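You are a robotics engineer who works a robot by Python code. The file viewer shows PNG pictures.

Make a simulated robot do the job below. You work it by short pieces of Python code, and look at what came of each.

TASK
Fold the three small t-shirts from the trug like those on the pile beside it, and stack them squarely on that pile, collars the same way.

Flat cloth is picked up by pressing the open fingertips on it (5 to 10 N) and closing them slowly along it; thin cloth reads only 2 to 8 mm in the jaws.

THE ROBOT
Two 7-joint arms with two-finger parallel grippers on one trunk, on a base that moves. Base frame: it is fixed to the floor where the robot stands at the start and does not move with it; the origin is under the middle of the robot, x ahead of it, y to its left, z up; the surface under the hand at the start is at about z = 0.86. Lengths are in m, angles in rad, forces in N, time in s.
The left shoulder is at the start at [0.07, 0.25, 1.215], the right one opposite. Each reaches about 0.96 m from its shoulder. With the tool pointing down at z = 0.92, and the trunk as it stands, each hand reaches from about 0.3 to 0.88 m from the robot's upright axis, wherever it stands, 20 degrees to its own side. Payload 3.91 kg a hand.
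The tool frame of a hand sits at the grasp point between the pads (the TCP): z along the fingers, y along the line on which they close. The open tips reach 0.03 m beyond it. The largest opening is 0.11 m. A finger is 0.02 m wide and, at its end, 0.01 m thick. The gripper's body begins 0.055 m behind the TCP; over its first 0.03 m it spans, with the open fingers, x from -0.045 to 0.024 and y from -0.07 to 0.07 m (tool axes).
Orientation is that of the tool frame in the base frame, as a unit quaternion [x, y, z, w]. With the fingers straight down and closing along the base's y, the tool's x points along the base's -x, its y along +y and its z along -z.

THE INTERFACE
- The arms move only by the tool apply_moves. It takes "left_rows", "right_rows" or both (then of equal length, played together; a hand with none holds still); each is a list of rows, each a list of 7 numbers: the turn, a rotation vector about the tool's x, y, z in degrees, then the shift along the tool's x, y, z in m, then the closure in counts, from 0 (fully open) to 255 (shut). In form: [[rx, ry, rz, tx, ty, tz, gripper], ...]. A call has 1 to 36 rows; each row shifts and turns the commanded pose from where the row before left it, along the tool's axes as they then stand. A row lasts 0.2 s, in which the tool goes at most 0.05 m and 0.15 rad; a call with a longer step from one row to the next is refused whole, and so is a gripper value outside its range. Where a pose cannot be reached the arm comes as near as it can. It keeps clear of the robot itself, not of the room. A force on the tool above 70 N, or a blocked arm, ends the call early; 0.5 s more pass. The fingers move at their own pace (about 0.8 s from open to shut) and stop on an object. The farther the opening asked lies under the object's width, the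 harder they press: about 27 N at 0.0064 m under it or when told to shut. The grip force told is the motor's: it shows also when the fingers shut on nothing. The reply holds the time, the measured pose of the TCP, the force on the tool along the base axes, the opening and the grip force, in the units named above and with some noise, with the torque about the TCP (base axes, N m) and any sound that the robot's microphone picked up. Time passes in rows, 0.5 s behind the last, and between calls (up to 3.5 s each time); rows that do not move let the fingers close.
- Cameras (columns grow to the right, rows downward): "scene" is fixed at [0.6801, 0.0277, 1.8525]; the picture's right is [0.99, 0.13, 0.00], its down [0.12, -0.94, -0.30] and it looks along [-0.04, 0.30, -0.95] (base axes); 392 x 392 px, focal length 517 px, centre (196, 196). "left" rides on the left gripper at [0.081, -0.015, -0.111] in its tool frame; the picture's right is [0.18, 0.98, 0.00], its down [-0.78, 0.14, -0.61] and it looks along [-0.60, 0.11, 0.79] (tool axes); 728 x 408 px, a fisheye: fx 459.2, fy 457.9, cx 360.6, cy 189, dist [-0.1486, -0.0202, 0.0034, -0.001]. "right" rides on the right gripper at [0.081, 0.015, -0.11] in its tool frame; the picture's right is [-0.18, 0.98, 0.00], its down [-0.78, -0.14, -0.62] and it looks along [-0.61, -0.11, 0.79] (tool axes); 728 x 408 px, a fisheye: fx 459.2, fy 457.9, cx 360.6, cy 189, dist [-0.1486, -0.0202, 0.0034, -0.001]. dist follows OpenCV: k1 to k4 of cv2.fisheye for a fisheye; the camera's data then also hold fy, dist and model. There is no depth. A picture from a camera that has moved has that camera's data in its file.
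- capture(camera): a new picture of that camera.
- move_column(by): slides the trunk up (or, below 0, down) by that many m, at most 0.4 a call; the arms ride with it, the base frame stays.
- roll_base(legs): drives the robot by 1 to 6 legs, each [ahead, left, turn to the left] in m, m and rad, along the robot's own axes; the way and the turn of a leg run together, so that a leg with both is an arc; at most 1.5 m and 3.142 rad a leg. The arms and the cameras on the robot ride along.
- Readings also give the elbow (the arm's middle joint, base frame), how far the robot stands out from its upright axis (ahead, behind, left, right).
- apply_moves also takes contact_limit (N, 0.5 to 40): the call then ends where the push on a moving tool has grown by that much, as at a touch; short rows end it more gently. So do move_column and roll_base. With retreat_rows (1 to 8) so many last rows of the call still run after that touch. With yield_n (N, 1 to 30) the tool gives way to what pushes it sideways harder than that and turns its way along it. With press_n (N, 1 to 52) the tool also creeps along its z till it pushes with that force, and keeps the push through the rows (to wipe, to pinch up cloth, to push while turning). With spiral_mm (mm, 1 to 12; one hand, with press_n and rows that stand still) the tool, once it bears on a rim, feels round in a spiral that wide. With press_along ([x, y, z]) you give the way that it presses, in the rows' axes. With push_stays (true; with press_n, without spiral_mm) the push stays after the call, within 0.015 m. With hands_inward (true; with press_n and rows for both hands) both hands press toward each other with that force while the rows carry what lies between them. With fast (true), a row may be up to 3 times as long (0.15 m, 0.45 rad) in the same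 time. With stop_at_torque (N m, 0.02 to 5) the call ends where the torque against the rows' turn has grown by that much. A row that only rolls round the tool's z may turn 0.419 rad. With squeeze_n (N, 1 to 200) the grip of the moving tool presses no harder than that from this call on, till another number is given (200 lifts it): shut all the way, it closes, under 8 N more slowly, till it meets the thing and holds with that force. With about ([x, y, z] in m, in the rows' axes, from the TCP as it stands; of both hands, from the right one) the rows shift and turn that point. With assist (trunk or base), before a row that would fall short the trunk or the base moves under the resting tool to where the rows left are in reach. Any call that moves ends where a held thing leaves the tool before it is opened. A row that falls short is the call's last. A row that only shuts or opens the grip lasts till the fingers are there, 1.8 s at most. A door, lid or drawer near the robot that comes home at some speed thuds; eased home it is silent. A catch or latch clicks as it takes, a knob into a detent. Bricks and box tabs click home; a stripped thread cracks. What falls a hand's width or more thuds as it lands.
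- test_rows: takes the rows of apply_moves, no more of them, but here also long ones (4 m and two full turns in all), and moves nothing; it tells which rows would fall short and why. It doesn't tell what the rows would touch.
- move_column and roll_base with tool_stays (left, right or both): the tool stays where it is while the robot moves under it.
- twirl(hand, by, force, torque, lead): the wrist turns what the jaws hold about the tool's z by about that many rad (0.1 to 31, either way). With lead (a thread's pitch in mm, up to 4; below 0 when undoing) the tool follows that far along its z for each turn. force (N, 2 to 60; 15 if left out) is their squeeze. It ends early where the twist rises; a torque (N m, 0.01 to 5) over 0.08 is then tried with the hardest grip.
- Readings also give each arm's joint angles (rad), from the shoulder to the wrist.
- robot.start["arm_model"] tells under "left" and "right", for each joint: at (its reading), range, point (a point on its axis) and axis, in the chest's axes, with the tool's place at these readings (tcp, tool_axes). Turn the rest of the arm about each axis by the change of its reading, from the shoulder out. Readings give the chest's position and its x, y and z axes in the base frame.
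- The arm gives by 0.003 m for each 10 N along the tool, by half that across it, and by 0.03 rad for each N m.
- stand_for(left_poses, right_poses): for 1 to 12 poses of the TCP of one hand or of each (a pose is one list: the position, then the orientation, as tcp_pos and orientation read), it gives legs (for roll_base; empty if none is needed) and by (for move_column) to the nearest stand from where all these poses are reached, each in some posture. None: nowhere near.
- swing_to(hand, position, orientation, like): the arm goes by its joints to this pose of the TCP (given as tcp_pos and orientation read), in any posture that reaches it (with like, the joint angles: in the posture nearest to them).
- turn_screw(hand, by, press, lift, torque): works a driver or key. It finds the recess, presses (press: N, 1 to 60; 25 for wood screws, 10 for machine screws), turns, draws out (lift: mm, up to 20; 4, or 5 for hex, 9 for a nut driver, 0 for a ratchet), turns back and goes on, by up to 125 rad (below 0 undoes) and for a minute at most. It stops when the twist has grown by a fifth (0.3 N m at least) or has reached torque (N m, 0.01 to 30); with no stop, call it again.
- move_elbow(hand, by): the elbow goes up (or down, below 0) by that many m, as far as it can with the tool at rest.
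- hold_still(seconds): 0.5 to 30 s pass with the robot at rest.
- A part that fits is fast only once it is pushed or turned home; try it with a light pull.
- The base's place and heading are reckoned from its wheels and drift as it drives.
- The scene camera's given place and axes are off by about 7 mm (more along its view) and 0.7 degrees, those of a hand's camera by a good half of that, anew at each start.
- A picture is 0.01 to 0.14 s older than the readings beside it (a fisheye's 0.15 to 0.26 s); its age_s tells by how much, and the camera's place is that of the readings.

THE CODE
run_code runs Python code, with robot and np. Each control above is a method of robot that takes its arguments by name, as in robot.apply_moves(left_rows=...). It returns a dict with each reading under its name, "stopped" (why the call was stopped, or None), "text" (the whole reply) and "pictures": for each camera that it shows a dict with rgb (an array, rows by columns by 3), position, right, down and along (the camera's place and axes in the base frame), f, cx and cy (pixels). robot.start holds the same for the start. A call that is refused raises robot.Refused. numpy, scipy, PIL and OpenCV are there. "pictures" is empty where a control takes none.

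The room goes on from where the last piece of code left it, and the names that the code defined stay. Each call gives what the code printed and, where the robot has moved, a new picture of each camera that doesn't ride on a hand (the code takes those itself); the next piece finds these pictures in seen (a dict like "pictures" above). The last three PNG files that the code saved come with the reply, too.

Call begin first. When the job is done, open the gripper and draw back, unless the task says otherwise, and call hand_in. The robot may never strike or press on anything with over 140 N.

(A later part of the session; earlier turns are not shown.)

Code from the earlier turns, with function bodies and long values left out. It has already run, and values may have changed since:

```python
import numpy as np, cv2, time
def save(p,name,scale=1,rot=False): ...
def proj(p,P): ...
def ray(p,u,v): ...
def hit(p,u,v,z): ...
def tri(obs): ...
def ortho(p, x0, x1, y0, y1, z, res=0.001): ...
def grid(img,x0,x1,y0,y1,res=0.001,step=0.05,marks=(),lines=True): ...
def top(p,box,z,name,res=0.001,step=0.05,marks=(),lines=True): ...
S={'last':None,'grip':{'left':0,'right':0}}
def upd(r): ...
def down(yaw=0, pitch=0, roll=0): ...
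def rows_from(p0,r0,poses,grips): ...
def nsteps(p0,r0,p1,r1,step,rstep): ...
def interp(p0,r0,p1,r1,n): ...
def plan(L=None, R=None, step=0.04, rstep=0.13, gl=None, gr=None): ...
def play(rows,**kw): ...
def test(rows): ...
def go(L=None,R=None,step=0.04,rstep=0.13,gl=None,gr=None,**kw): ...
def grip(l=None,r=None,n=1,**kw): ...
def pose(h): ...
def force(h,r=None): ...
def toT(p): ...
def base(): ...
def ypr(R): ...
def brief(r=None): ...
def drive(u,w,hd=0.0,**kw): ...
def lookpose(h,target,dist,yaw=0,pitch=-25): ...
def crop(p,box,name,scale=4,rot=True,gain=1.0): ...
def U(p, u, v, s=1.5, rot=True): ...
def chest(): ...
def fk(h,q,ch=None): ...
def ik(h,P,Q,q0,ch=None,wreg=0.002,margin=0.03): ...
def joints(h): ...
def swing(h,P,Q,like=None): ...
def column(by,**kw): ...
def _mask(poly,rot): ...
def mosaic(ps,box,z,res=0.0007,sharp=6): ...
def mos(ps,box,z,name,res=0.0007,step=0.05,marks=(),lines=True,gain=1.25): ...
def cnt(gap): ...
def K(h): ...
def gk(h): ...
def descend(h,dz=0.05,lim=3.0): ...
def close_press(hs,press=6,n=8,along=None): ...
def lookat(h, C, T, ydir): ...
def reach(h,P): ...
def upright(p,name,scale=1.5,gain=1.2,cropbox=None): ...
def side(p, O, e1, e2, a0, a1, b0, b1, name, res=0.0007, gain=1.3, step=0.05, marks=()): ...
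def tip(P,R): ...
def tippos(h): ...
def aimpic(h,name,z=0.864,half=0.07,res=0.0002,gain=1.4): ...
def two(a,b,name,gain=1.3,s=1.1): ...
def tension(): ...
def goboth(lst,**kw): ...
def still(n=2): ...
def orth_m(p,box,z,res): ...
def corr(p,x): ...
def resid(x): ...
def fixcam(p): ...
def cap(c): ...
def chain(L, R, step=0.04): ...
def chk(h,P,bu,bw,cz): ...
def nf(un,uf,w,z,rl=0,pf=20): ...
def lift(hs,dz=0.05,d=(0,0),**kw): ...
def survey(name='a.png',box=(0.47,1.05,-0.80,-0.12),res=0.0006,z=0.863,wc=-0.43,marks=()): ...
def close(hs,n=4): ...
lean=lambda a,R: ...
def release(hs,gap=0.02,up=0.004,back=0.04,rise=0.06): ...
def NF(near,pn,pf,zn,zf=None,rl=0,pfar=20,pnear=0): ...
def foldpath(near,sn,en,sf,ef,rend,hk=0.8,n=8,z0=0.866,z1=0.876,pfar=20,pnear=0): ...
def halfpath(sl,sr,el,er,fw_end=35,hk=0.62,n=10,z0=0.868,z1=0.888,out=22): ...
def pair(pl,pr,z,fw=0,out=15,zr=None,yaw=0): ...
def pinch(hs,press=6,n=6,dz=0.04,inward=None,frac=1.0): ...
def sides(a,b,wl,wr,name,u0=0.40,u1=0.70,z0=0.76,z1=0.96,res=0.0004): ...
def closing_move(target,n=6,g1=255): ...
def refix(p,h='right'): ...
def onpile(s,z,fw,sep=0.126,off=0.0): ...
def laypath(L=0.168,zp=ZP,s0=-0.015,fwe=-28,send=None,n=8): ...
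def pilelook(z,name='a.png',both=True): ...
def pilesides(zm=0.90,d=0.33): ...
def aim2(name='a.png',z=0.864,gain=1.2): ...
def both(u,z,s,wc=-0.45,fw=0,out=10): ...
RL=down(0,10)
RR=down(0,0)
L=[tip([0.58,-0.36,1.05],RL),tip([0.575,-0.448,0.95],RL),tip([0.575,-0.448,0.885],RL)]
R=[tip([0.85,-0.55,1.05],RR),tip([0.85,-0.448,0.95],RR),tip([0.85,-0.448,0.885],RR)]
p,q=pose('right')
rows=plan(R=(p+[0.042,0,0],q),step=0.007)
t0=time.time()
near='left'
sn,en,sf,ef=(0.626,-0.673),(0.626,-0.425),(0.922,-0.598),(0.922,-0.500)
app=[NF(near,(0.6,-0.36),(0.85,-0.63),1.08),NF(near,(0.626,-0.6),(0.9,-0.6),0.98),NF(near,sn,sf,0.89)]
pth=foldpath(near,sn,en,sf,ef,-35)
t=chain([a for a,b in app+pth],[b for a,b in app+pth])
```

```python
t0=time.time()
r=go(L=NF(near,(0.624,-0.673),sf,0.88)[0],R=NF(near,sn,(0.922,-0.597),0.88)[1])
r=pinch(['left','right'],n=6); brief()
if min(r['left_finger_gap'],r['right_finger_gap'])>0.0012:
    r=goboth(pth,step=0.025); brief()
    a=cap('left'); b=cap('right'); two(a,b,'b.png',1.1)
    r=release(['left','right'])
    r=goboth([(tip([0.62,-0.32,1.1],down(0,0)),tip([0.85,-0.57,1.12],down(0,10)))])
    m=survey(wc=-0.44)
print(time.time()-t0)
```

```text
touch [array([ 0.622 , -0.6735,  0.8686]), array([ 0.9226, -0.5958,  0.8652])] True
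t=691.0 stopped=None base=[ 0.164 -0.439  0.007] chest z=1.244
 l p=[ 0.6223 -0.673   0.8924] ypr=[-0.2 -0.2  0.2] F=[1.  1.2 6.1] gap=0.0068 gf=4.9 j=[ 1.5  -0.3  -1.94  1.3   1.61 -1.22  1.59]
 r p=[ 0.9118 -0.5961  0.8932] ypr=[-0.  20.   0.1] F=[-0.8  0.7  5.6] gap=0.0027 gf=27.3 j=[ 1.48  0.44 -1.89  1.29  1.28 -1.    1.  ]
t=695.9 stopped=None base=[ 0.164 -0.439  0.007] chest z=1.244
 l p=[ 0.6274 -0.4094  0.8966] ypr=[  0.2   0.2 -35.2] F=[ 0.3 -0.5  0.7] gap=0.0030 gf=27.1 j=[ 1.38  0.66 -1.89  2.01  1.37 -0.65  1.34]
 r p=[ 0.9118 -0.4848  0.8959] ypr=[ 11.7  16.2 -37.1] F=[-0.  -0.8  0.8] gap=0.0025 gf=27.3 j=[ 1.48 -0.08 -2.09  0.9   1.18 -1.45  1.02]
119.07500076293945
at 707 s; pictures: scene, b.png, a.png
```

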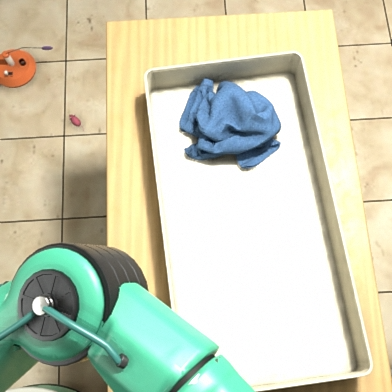

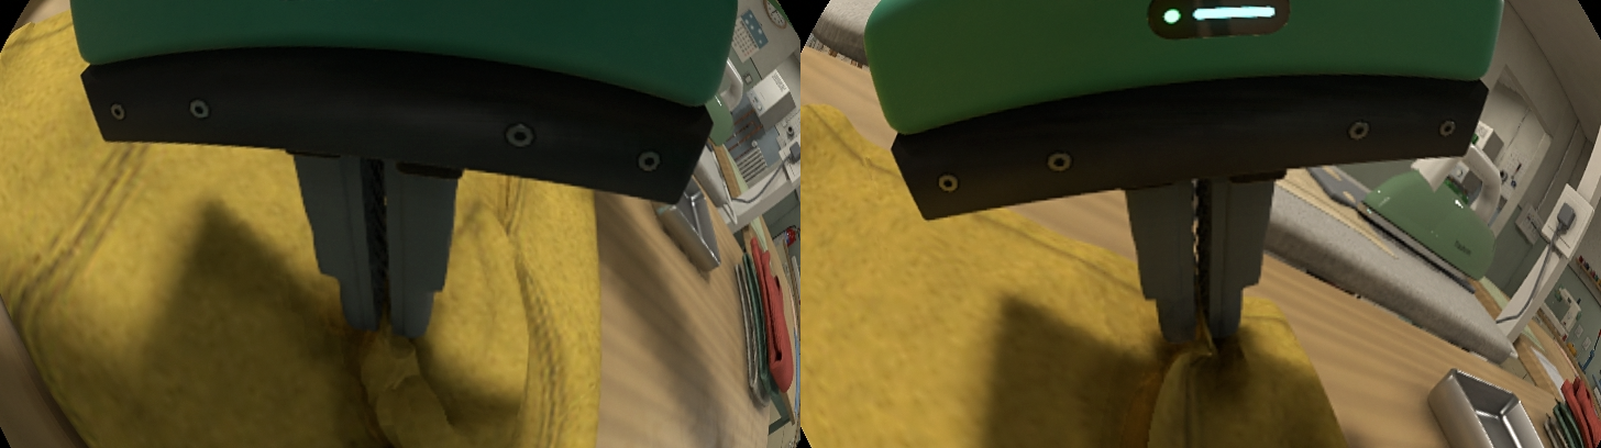

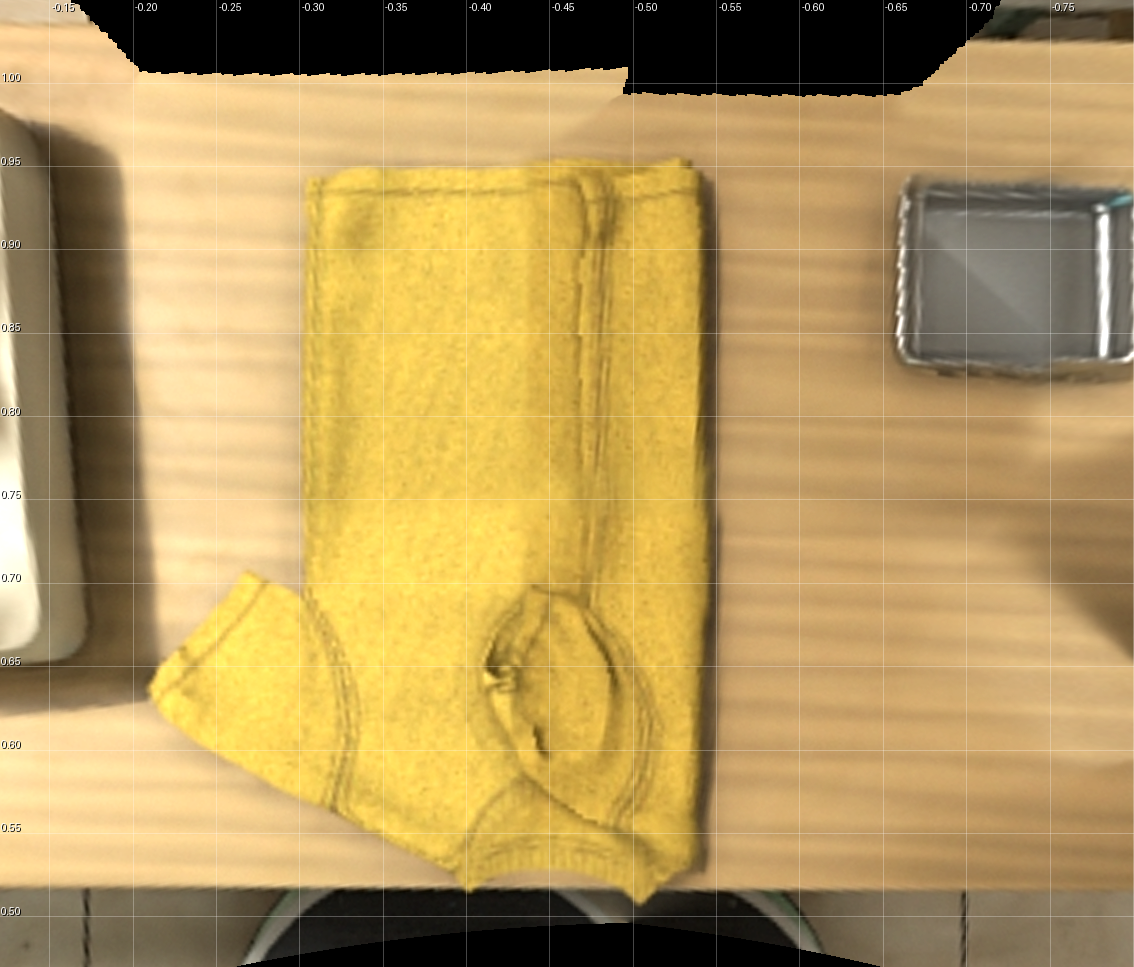

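```python
t0=time.time()
near='right'; sn,en,sf,ef=(0.636,-0.219),(0.632,-0.503),(0.924,-0.309),(0.926,-0.413)
app=[NF(near,(0.62,-0.55),(0.85,-0.29),1.1,pnear=10),NF(near,(0.63,-0.27),(0.92,-0.31),1.0,pnear=27),NF(near,sn,sf,0.89,pnear=27)]
pth=foldpath(near,sn,en,sf,ef,35,pnear=27,z1=0.879)
t=chain([a for a,b in app+pth],[b for a,b in app+pth]); print(t)
if 'every' in t:
    r=goboth(app,gl=cnt(0.04),gr=cnt(0.04)); still(1); brief(); aim2(z=0.862)
```

```text
every row is in reach
t=711.9 stopped=None base=[ 0.164 -0.439  0.007] chest z=1.238
 l p=[ 0.9126 -0.31    0.9181] ypr=[ 0.3 19.8 -0.6] F=[ 0.  -0.5  0. ] gap=0.0398 gf=0.0 j=[ 1.58  0.38 -1.98  1.3   1.38 -0.98  1.04]
 r p=[ 0.6233 -0.2195  0.9203] ypr=[ 0.2 26.9  0.2] F=[ 0.6 -0.8 -0.2] gap=0.0404 gf=0.1 j=[ 1.57 -0.3  -1.96  1.56  1.1  -1.36  2.  ]
at 712 s; pictures: scene, a.png
```

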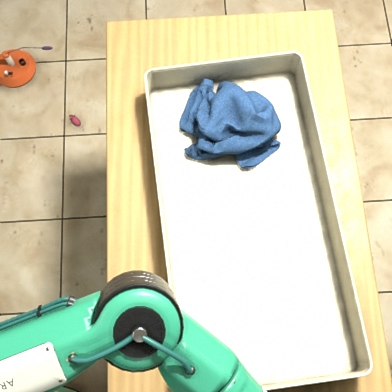

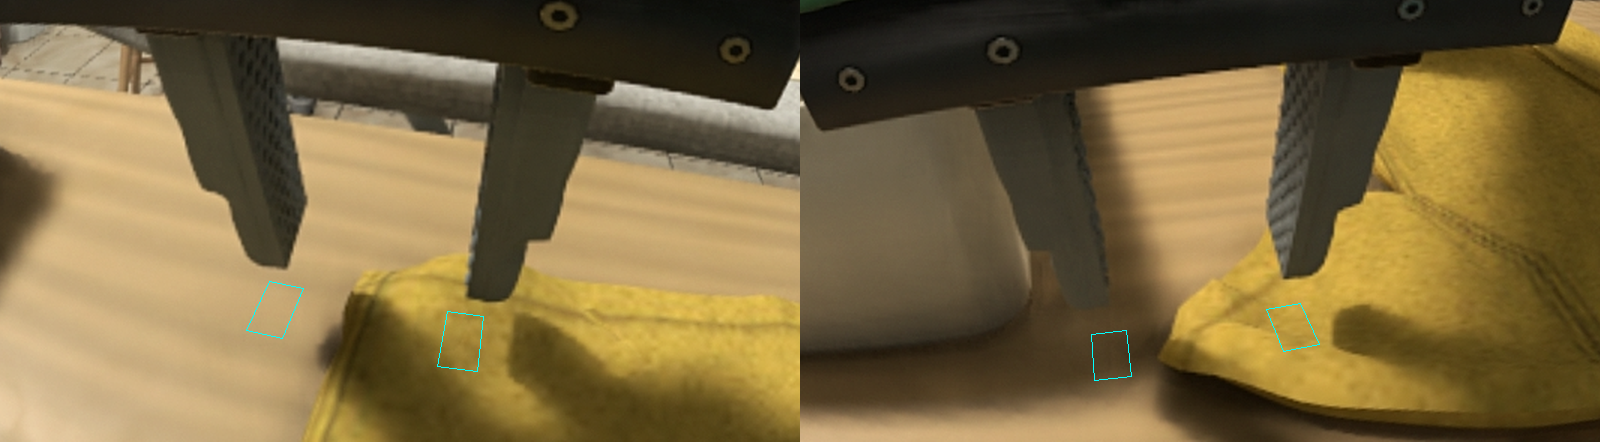

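```python
t0=time.time()
r=pinch(['left','right'],n=6); brief()
if min(r['left_finger_gap'],r['right_finger_gap'])>0.0012:
    r=goboth(pth,step=0.025); brief()
    a=cap('left'); b=cap('right'); two(a,b,'b.png',1.1)
    r=release(['left','right'])
    r=goboth([(tip([0.85,-0.31,1.12],down(0,10)),tip([0.63,-0.58,1.1],down(0,0)))])
    m=survey(wc=-0.45)
print(time.time()-t0)
```

```text
touch [array([ 0.9247, -0.3119,  0.8652]), array([ 0.6343, -0.2189,  0.8674])] True
t=722.0 stopped=None base=[ 0.164 -0.439  0.007] chest z=1.240
 l p=[ 0.9132 -0.311   0.8934] ypr=[ 0.4 19.8 -0.9] F=[ 0.1 -0.1  6.6] gap=0.0027 gf=27.4 j=[ 1.54  0.36 -1.98  1.25  1.36 -0.95  1.03]
 r p=[ 0.6234 -0.2197  0.8925] ypr=[-0.1 27.5 -0.2] F=[1.  0.6 5.2] gap=0.0030 gf=26.4 j=[ 1.47 -0.28 -1.95  1.53  1.01 -1.39  1.98]
t=727.0 stopped=None base=[ 0.164 -0.439  0.007] chest z=1.246
 l p=[ 0.9181 -0.4309  0.8976] ypr=[-11.8  16.1  37.2] F=[-0.2  0.3  0.2] gap=0.0027 gf=27.0 j=[ 1.46 -0.19 -2.1   0.74  1.23 -1.44  0.96]
 r p=[ 0.6208 -0.5189  0.8993] ypr=[-16.2  21.4  38.3] F=[-0.4 -0.4  0.7] gap=0.0034 gf=27.2 j=[ 1.27  0.81 -1.92  2.25  0.35 -0.78  2.08]
97.31005644798279
at 737 s; pictures: scene, b.png, a.png
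```

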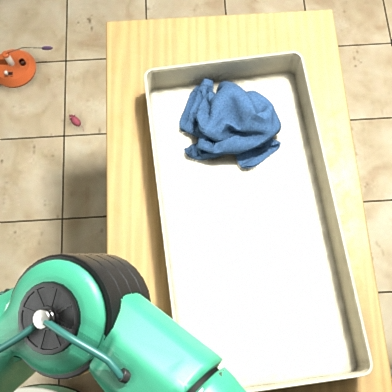

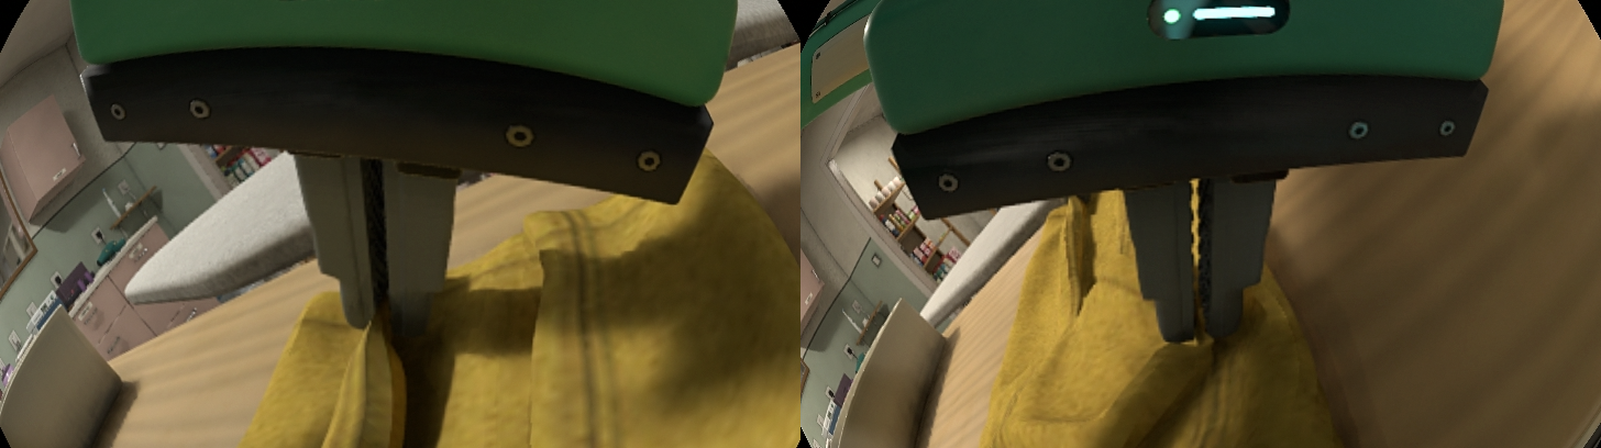

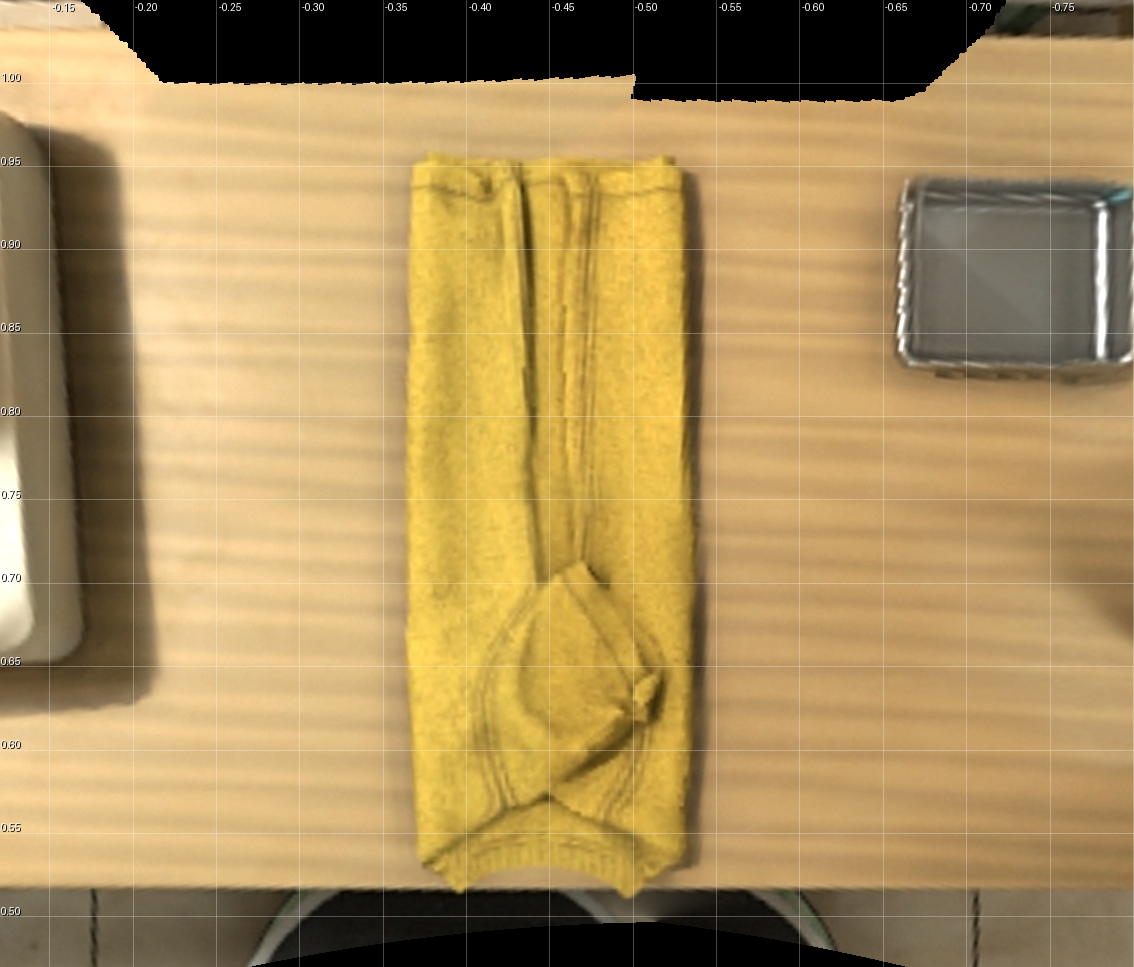

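```python
t0=time.time()
P=lookpose('right',[0.63,-0.47,0.875],0.29,90,42); print(P[0])
W=[(np.array([0.65,-0.68,1.12]),down(45,10)),P]
Lp=[(np.array([0.65,-0.25,1.2]),down(0,0))]*2
print(test(plan(R=W,L=Lp)))
r=go(R=W,L=Lp); still(1); a=cap('right')
A=side(a,[0,-0.47,0],[1,0,0],[0,0,1],0.49,0.79,0.84,0.93,None,0.00025,step=0.01,gain=1.1)
def pat(h,pts,R,gap,zup=0.905,lim=3.0,dz=0.045):
    for k,p in enumerate(pts):
        go(**{K(h):tip([p[0],p[1],zup],R),gk(h):cnt(gap)})
        descend(h,dz,lim); z=tippos(h)[2]; print('pat',p,round(z,4),np.round(force(h),1))
        go(**{K(h):tip([p[0],p[1],zup],R)})
RL=down(-20,0)
r=go(L=tip([0.63,-0.44,1.0],RL),gl=cnt(0.03))
pat('left',[(0.63,-0.475),(0.635,-0.44)],RL,0.03)
r=go(L=[tip([0.635,-0.44,1.0],RL),(np.array([0.65,-0.25,1.15]),down(0,0))])
b=cap('right'); B=side(b,[0,-0.47,0],[1,0,0],[0,0,1],0.49,0.79,0.84,0.93,None,0.00025,step=0.01,gain=1.1)
save(np.concatenate([np.asarray(A),np.asarray(B)],0),'a.png'); print(time.time()-t0)
```

```text
[ 0.62763124 -0.60822256  0.94646144]
every row is in reach
pat (0.63, -0.475) 0.8686 [-0.4  0.6  1.4]
pat (0.635, -0.44) 0.8688 [-0.3  0.8  2.1]
37.55648446083069
at 755 s; pictures: scene, a.png
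```

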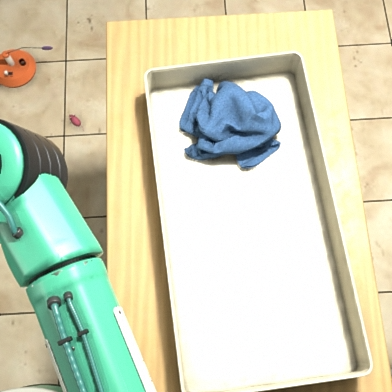

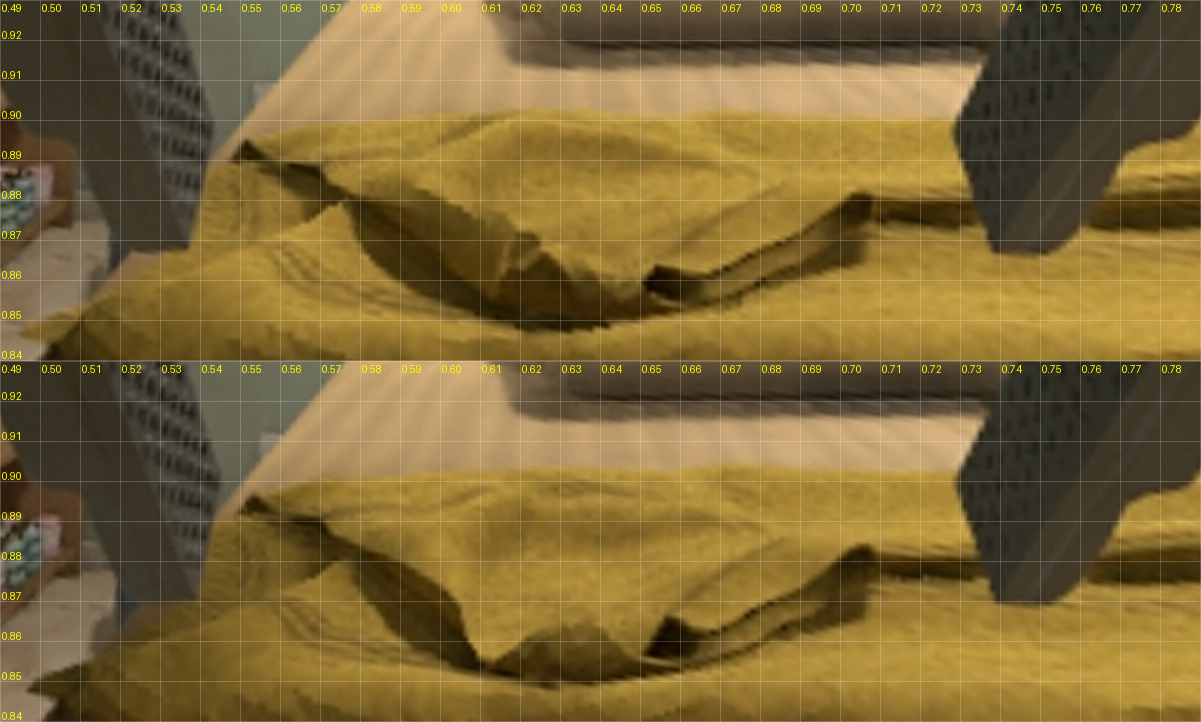

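```python
t0=time.time()
r=go(R=[(np.array([0.68,-0.66,1.12]),down(60,10))],L=[(np.array([0.68,-0.25,1.12]),down(-60,10))],step=0.048,rstep=0.145)
r=drive(0.186,-0.449); r=column(0.045); brief()
wl,wr=-0.388,-0.510
app=[pair((0.82,-0.33),(0.82,-0.57),1.05),pair((0.945,wl),(0.945,wr),0.895,-9)]
pth=halfpath((0.928,wl),(0.928,wr),(0.553,wl),(0.553,wr),out=15,fw_end=50,z1=0.886)[1:]
t=chain([a for a,b in app+[pair((0.945,wl),(0.945,wr),0.863,-9)]+pth],[b for a,b in app+[pair((0.945,wl),(0.945,wr),0.863,-9)]+pth]); print(t)
if 'every row' in t:
    r=goboth(app,gl=cnt(0.045),gr=cnt(0.045)); still(1); brief(); aim2(z=0.864)
```

```text
t=760.0 stopped=None base=[ 0.189 -0.455 -0.   ] chest z=1.284
 l p=[ 0.7023 -0.264   1.1633] ypr=[-60.7  10.1   0.3] F=[-0.4  0.3  0.7] gap=0.0303 gf=0.0 j=[ 1.87  0.89 -1.74  2.06  1.74 -1.36  0.1 ]
 r p=[ 0.6986 -0.6748  1.1649] ypr=[59.7 10.2 -0. ] F=[-0.6 -0.3 -0.6] gap=0.1093 gf=0.1 j=[ 1.9   0.96 -1.77  2.07  1.76 -1.36  0.04]
every row is in reach
t=764.3 stopped=None base=[ 0.189 -0.455 -0.   ] chest z=1.288
 l p=[ 0.9504 -0.3804  0.9254] ypr=[-87.6  15.1  -9.4] F=[-0.1 -0.6 -0.2] gap=0.0447 gf=0.0 j=[ 1.36  0.1  -1.68  0.57  1.88 -1.34 -1.14]
 r p=[ 0.9509 -0.5167  0.9247] ypr=[87.5 14.6  9.4] F=[-0.4 -0.2  0. ] gap=0.0450 gf=0.1 j=[ 1.36  0.06 -1.7   0.52  1.9  -1.34 -1.15]
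at 764 s; pictures: scene, a.png
```

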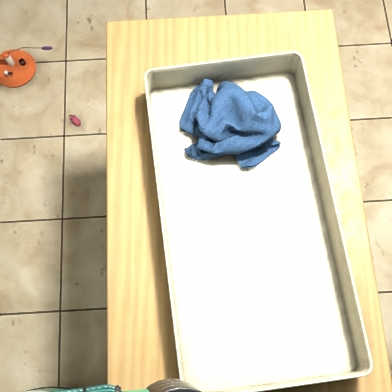

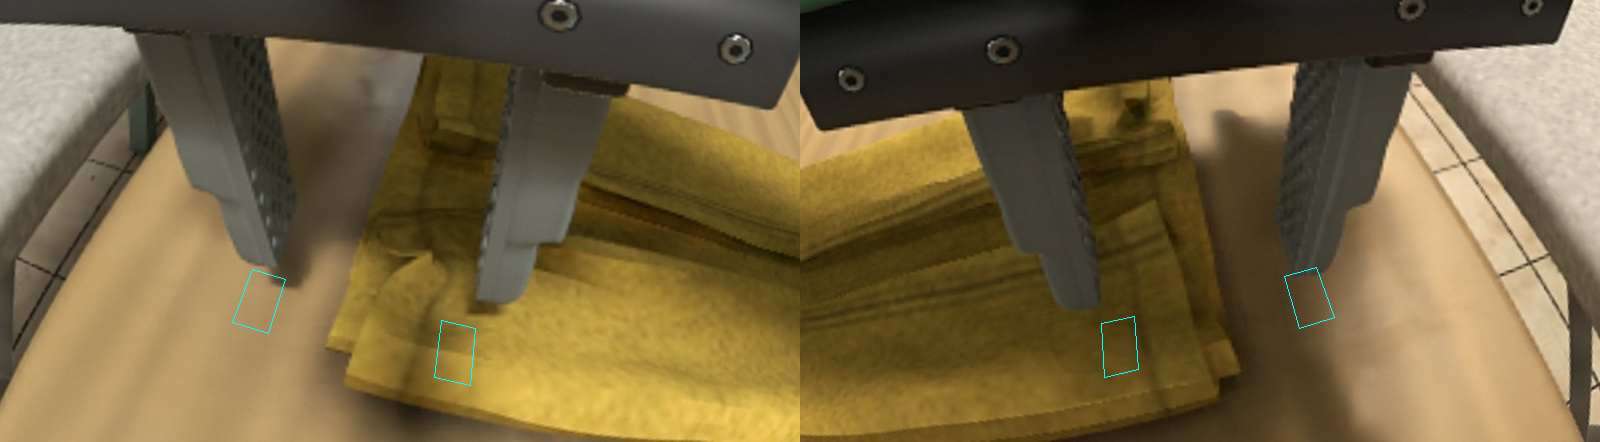

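```python
def pinch2(hs,shift,press=6,n=6,dz=0.04):
    W={K(h):(pose(h)[0]-np.array([0,0,dz]),pose(h)[1]) for h in hs}
    rows=plan(**W,step=0.005)
    r=upd(robot.apply_moves(**{h+'_rows':rows[h][:36] for h in hs},contact_limit=3.0))
    print('touch',[np.round(tippos(h),4) for h in hs],r['stopped'] is not None)
    rows={}
    for h in hs:
        g0=S['grip'][h]; v=pose(h)[1].inv().apply(np.array(shift,float))/n
        G=[g0,g0,g0]+[int(round(g0+(255-g0)*k/n)) for k in range(1,n+1)]+[255,255]
        Y=[0,0]+[1]*n+[0,0,0]
        rows[h]=[[0,0,0]+[float(x) for x in v*y]+[g] for y,g in zip(Y,G)]
    return play(rows,press_n=press)
t0=time.time()
r=goboth([pair((0.941,wl),(0.941,wr),0.885,-9)])
r=pinch2(['left','right'],(-0.016,0,-0.003)); brief()
r=lift(['left','right'],0.045,(-0.008,0),step=0.02); brief()
aim2(); print(time.time()-t0)
```

```text
touch [array([ 0.9412, -0.3893,  0.8682]), array([ 0.9405, -0.5105,  0.8679])] True
t=774.4 stopped=None base=[ 0.189 -0.455 -0.   ] chest z=1.286
 l p=[ 0.9277 -0.3831  0.8937] ypr=[-87.7  14.7  -9.2] F=[0.3 1.5 6.4] gap=0.0086 gf=4.3 j=[ 1.31  0.15 -1.67  0.68  1.83 -1.29 -1.09]
 r p=[ 0.9289 -0.5174  0.8935] ypr=[87.4 15.   9.5] F=[ 0.9 -0.1  6.1] gap=0.0072 gf=3.9 j=[ 1.32  0.13 -1.69  0.65  1.85 -1.29 -1.09]
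t=776.3 stopped=None base=[ 0.189 -0.455 -0.   ] chest z=1.287
 l p=[ 0.92   -0.382   0.9369] ypr=[-87.6  14.6  -9.3] F=[ 0.3  0.4 -0.3] gap=0.0035 gf=23.2 j=[ 1.36  0.22 -1.65  0.84  1.81 -1.32 -0.99]
 r p=[ 0.9206 -0.5174  0.9362] ypr=[87.6 14.9  9.2] F=[0.5 0.2 0.4] gap=0.0042 gf=27.3 j=[ 1.37  0.21 -1.67  0.83  1.83 -1.31 -0.99]
60.168927907943726
at 776 s; pictures: scene, a.png
```

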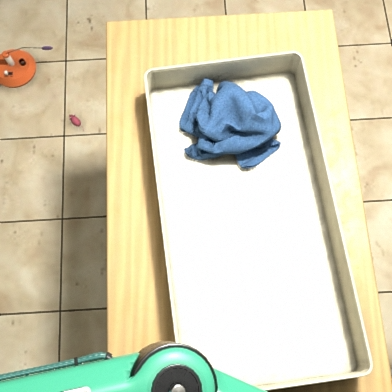

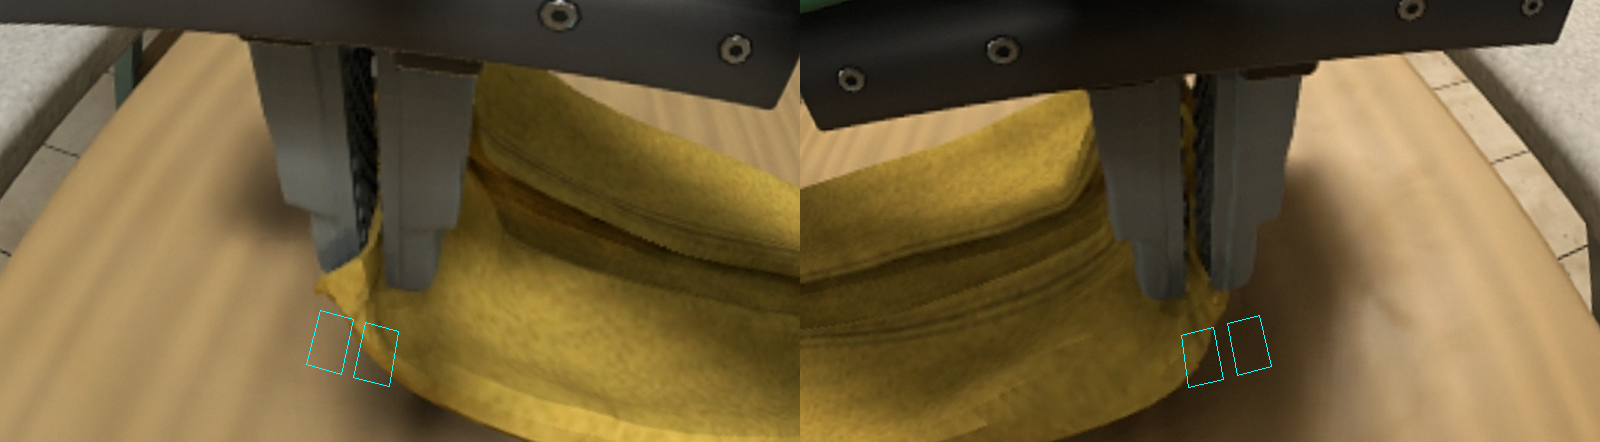

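```python
t0=time.time()
pth=halfpath((0.925,wl),(0.925,wr),(0.557,wl),(0.557,wr),out=15,fw_end=55,z1=0.886)[1:]
r=goboth(pth,step=0.03); brief()
a=cap('left'); b=cap('right'); two(a,b,'b.png',1.1)
r=grip(l=cnt(0.014),r=cnt(0.014))
r=goboth([pair((0.535,wl),(0.535,wr),0.892,55)],step=0.012)
r=drive(0.10,-0.452); brief()
a=cap('left'); b=cap('right'); two(a,b,'c.png',1.1); print(time.time()-t0)
```

```text
t=781.3 stopped=None base=[ 0.189 -0.455 -0.   ] chest z=1.287
 l p=[ 0.5338 -0.3805  0.9032] ypr=[-102.3    8.8   55.8] F=[-0.3 -0.6 -1. ] gap=0.0035 gf=22.1 j=[ 1.    0.55 -2.17  2.36 -0.39 -1.62  0.42]
 r p=[ 0.5324 -0.517   0.9027] ypr=[102.6   8.7 -55.9] F=[-0.1  0.1  0.6] gap=0.0039 gf=27.0 j=[ 1.03  0.51 -2.2   2.35 -0.37 -1.64  0.45]
t=785.3 stopped=None base=[ 0.097 -0.447 -0.004] chest z=1.288
 l p=[ 0.4217 -0.3759  0.9079] ypr=[-102.5    8.4   55.5] F=[ 0.6 -0.2  0.9] gap=0.0135 gf=0.1 j=[ 0.94  0.55 -2.15  2.4  -0.43 -1.68  0.38]
 r p=[ 0.4219 -0.5161  0.9085] ypr=[102.5   8.8 -55.9] F=[ 0.4 -0.7  0.5] gap=0.0138 gf=0.0 j=[ 0.95  0.52 -2.17  2.39 -0.42 -1.68  0.39]
69.74910259246826
at 785 s; pictures: scene, b.png, c.png
```

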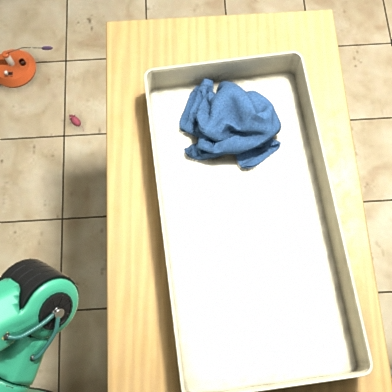

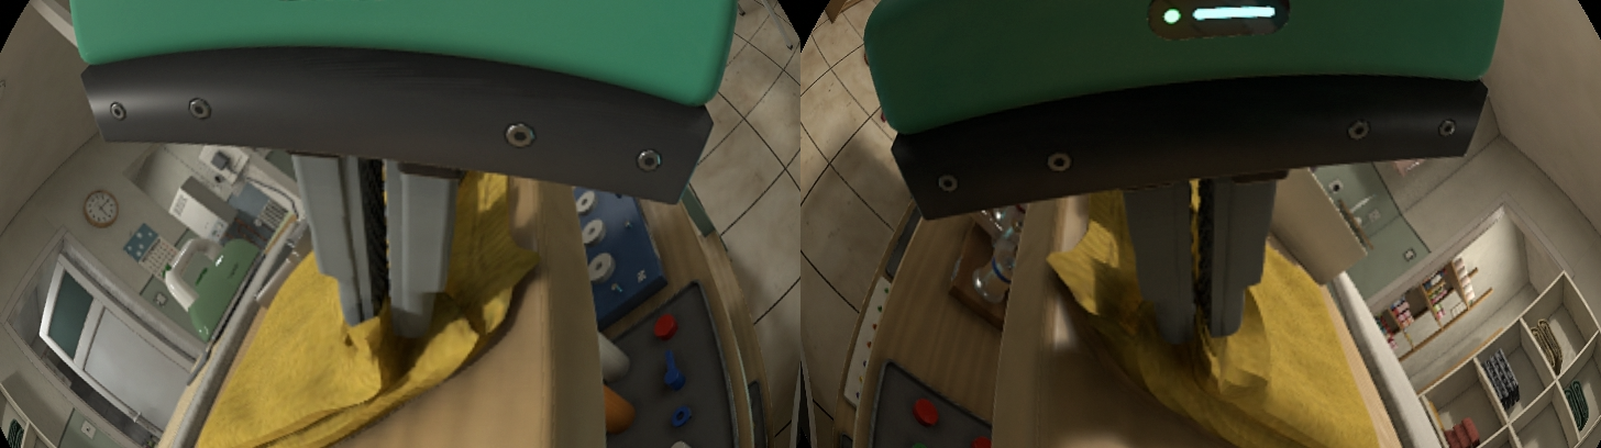

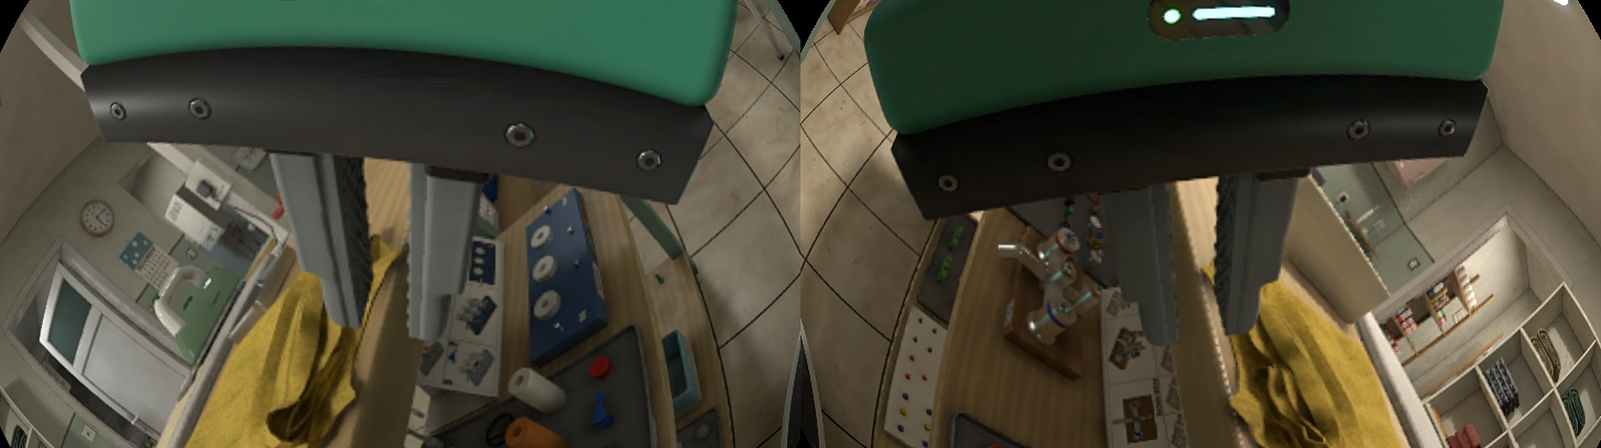

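```python
t0=time.time()
r=goboth([pair((0.49,wl),(0.49,wr),0.925,50),pair((0.56,-0.37),(0.56,-0.53),0.97,40),pair((0.64,-0.32),(0.64,-0.58),1.12,10)])
if r is not None:
    r=go(L=(np.array([0.62,-0.27,1.2]),down(-20,0)),R=(np.array([0.62,-0.62,1.2]),down(20,0)),gl=0,gr=0,step=0.048,rstep=0.145)
    P=lookpose('right',[0.62,-0.45,0.875],0.50,0,-25); r=go(R=P,L=(np.array([0.6,-0.18,1.22]),down(0,0))); still(1); a=cap('right')
    m=mos([a],(0.46,0.80,-0.65,-0.25),0.875,'a.png',0.0004,step=0.02,lines=False); brief()
print(time.time()-t0)
```

```text
t=794.4 stopped=None base=[ 0.097 -0.447 -0.004] chest z=1.288
 l p=[ 0.5986 -0.1822  1.2193] ypr=[-0.3  0.1  0.1] F=[ 0.9  0.1 -0.3] gap=0.1099 gf=0.1 j=[ 1.89  0.99 -1.61  2.02  1.82 -1.7   1.03]
 r p=[ 0.6198 -0.4338  1.2412] ypr=[  0.1 -24.8  -0. ] F=[0.  0.7 0.1] gap=0.1096 gf=0.1 j=[ 1.84  0.23 -1.62  1.44  2.24 -1.76  1.25]
11.246368646621704
at 794 s; pictures: scene, a.png
```

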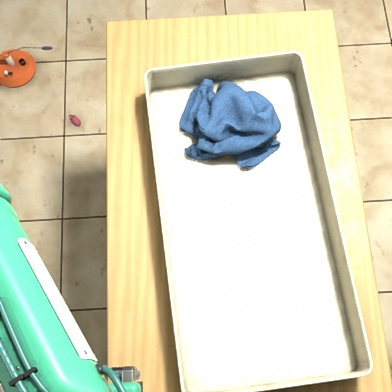

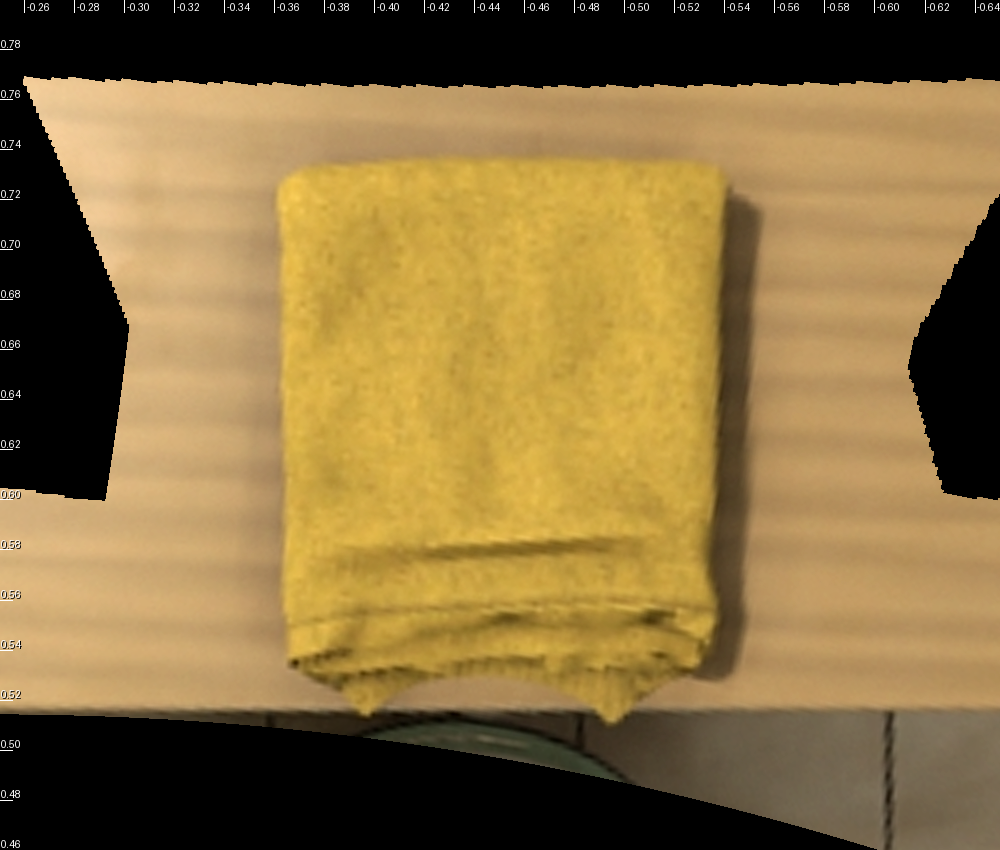

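```python
t0=time.time()
Rv=down(0,0)
r=go(R=[tip([0.605,-0.449,0.98],Rv),tip([0.605,-0.449,0.90],Rv)],gr=cnt(0.085))
r=go(R=[tip([0.60,-0.449,0.877],Rv),tip([0.56,-0.449,0.874],Rv),tip([0.535,-0.449,0.873],Rv)],step=0.008); brief()
r=go(R=[tip([0.53,-0.449,0.90],Rv),tip([0.56,-0.449,0.98],Rv)])
P=lookpose('right',[0.61,-0.45,0.875],0.50,0,-25); r=go(R=P,gr=0); still(1); a=cap('right')
m=mos([a],(0.46,0.80,-0.65,-0.25),0.875,'a.png',0.0004,step=0.02,lines=False); print(time.time()-t0)
```

```text
t=799.9 stopped=None base=[ 0.097 -0.447 -0.004] chest z=1.293
 l p=[ 0.5985 -0.1821  1.2193] ypr=[-0.3  0.1  0.1] F=[ 0.6  0.2 -0.5] gap=0.1099 gf=0.0 j=[ 1.88  0.99 -1.62  2.02  1.81 -1.69  1.03]
 r p=[ 0.5365 -0.4488  0.9049] ypr=[-0.1 -0.   0. ] F=[0.3 0.8 0.2] gap=0.0843 gf=0.0 j=[ 1.49  0.26 -2.03  1.89  1.33 -1.14  1.7 ]
40.645811557769775
at 804 s; pictures: scene, a.png
```

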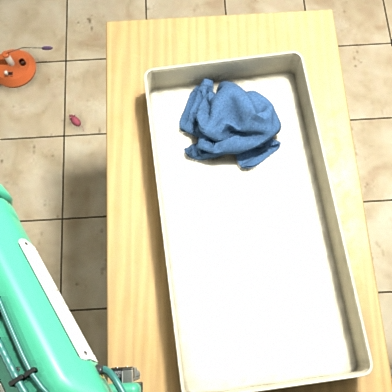

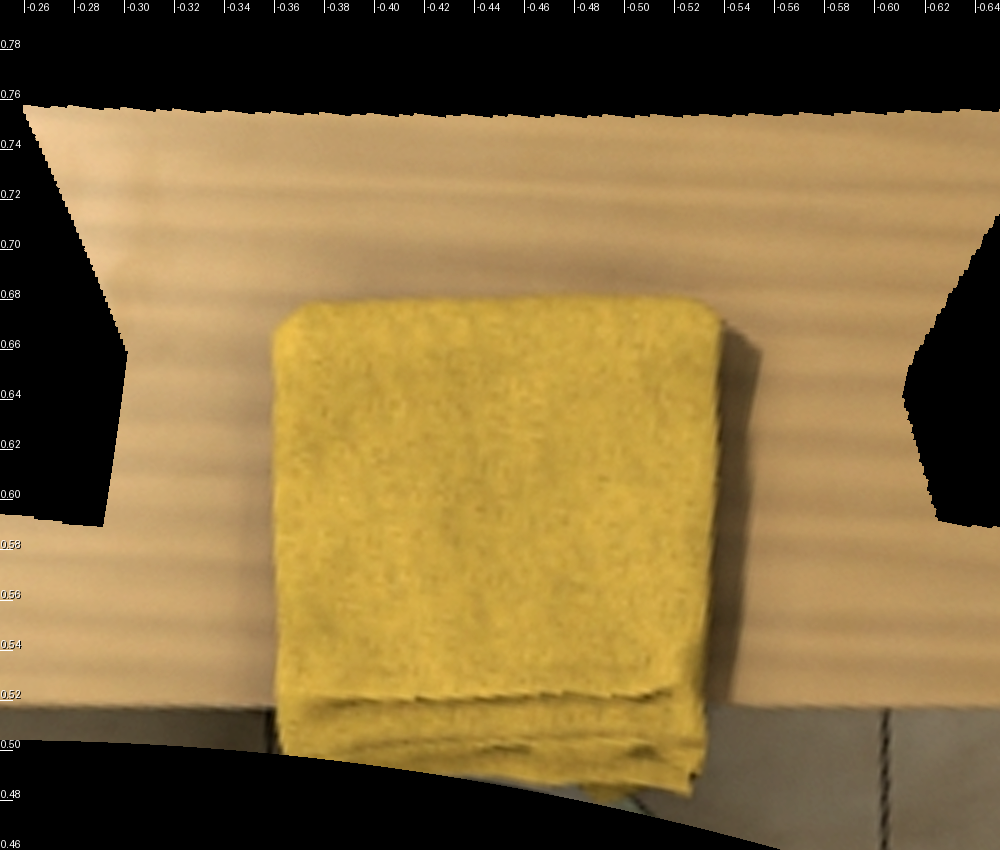

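```python
t0=time.time()
r=drive(0.04,-0.449)
P=lookpose('right',[0.51,-0.45,0.875],0.28,0,-15); r=go(R=P,gr=0); still(1); a=cap('right')
m=mos([a],(0.43,0.62,-0.60,-0.30),0.878,'a.png',0.00025,step=0.02,lines=False)
P=lookpose('right',[0.51,-0.47,0.875],0.25,80,25); print(test(plan(R=P))); r=go(R=P,gr=0); still(1); b=cap('right'); save(b,'b.png',1.8,True)
print(time.time()-t0)
```

```text
every row is in reach
11.019734859466553
at 813 s; pictures: scene, a.png, b.png
```

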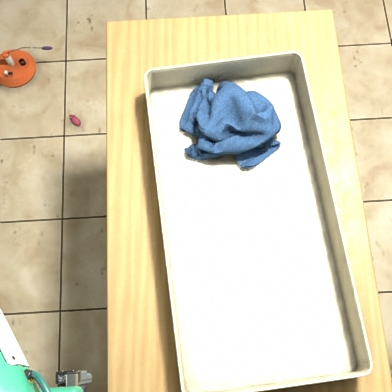

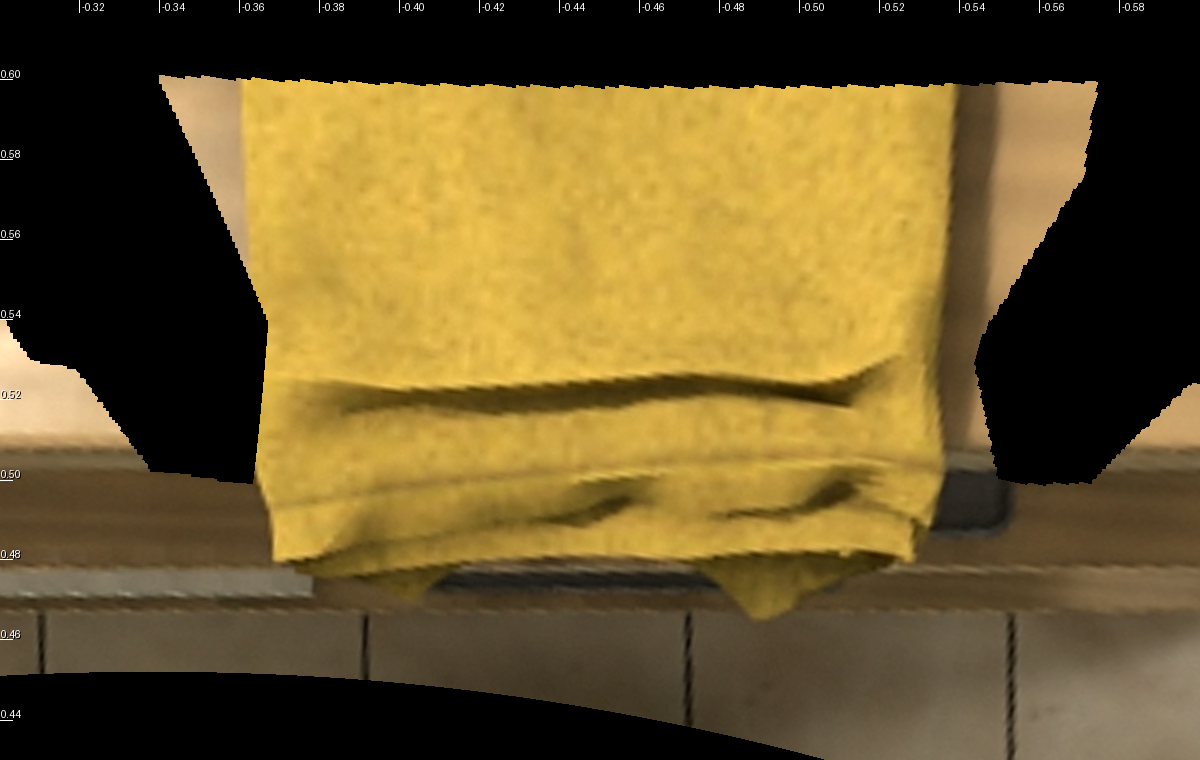

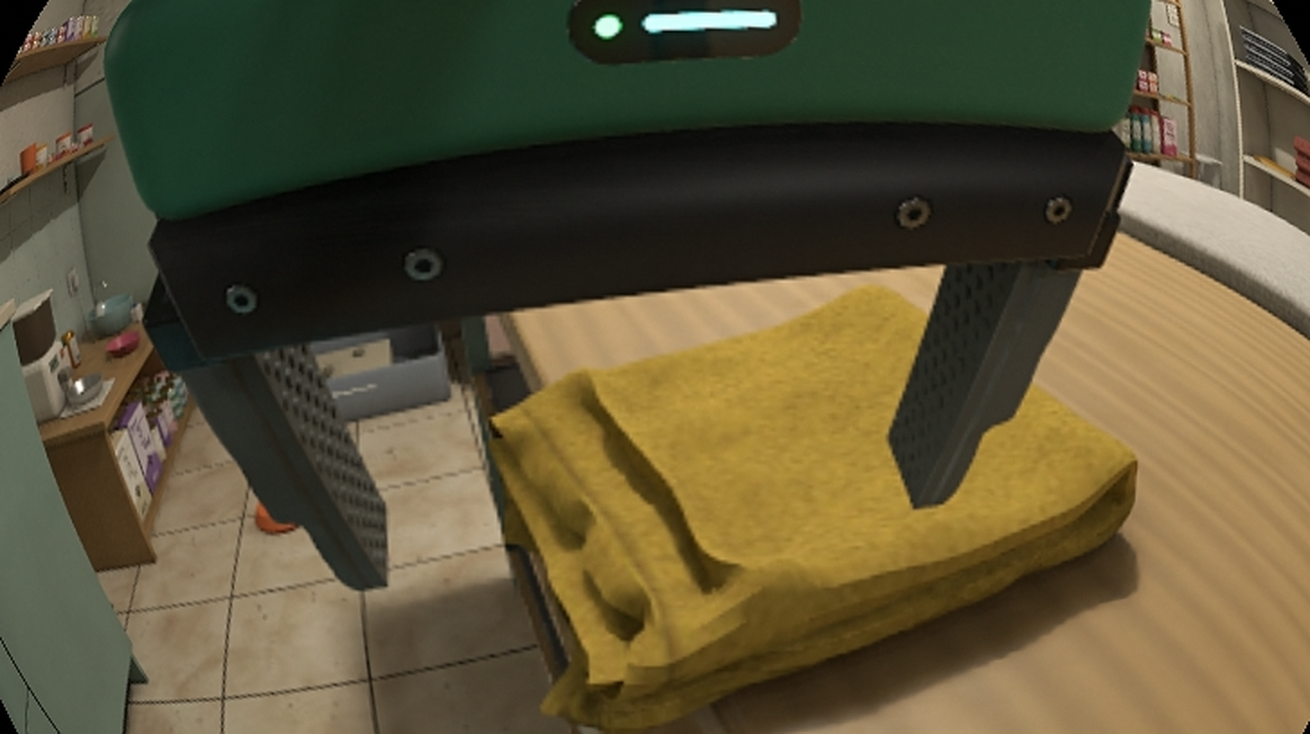

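```python
t0=time.time()
r=go(L=(np.array([0.56,-0.24,1.15]),down(-50,10)),R=[(np.array([0.54,-0.62,1.12]),down(60,15))][0])
r=column(0.025)
wc=-0.449; sep=0.122
def pr(u,z,fw,sep=sep,wc=wc): return pair((u,wc+sep/2),(u,wc-sep/2),z,fw)
app=[pr(0.58,1.08,20,0.30),pr(0.48,0.98,50,0.18),pr(0.438,0.91,68,0.15),pr(0.445,0.858,80,0.14)]
r=goboth(app,gl=0,gr=0)
if r is not None:
    still(1); brief()
    a=cap('left'); b=cap('right')
    sides(a,b,wc+sep/2,wc-sep/2,'a.png'); print(time.time()-t0)
```

```text
t=820.9 stopped=None base=[ 0.037 -0.455  0.006] chest z=1.306
 l p=[ 0.4169 -0.3727  0.8597] ypr=[-105.1    2.3   80.5] F=[0.  0.7 0.3] gap=0.1099 gf=0.0 j=[ 0.78  0.55 -2.15  2.   -0.96 -1.59  0.44]
 r p=[ 0.4174 -0.5282  0.8616] ypr=[104.7   2.7 -80.7] F=[0.3 1.  0.2] gap=0.1092 gf=0.1 j=[ 0.78  0.54 -2.16  2.01 -0.95 -1.61  0.44]
10.62542986869812
at 821 s; pictures: scene, a.png
```

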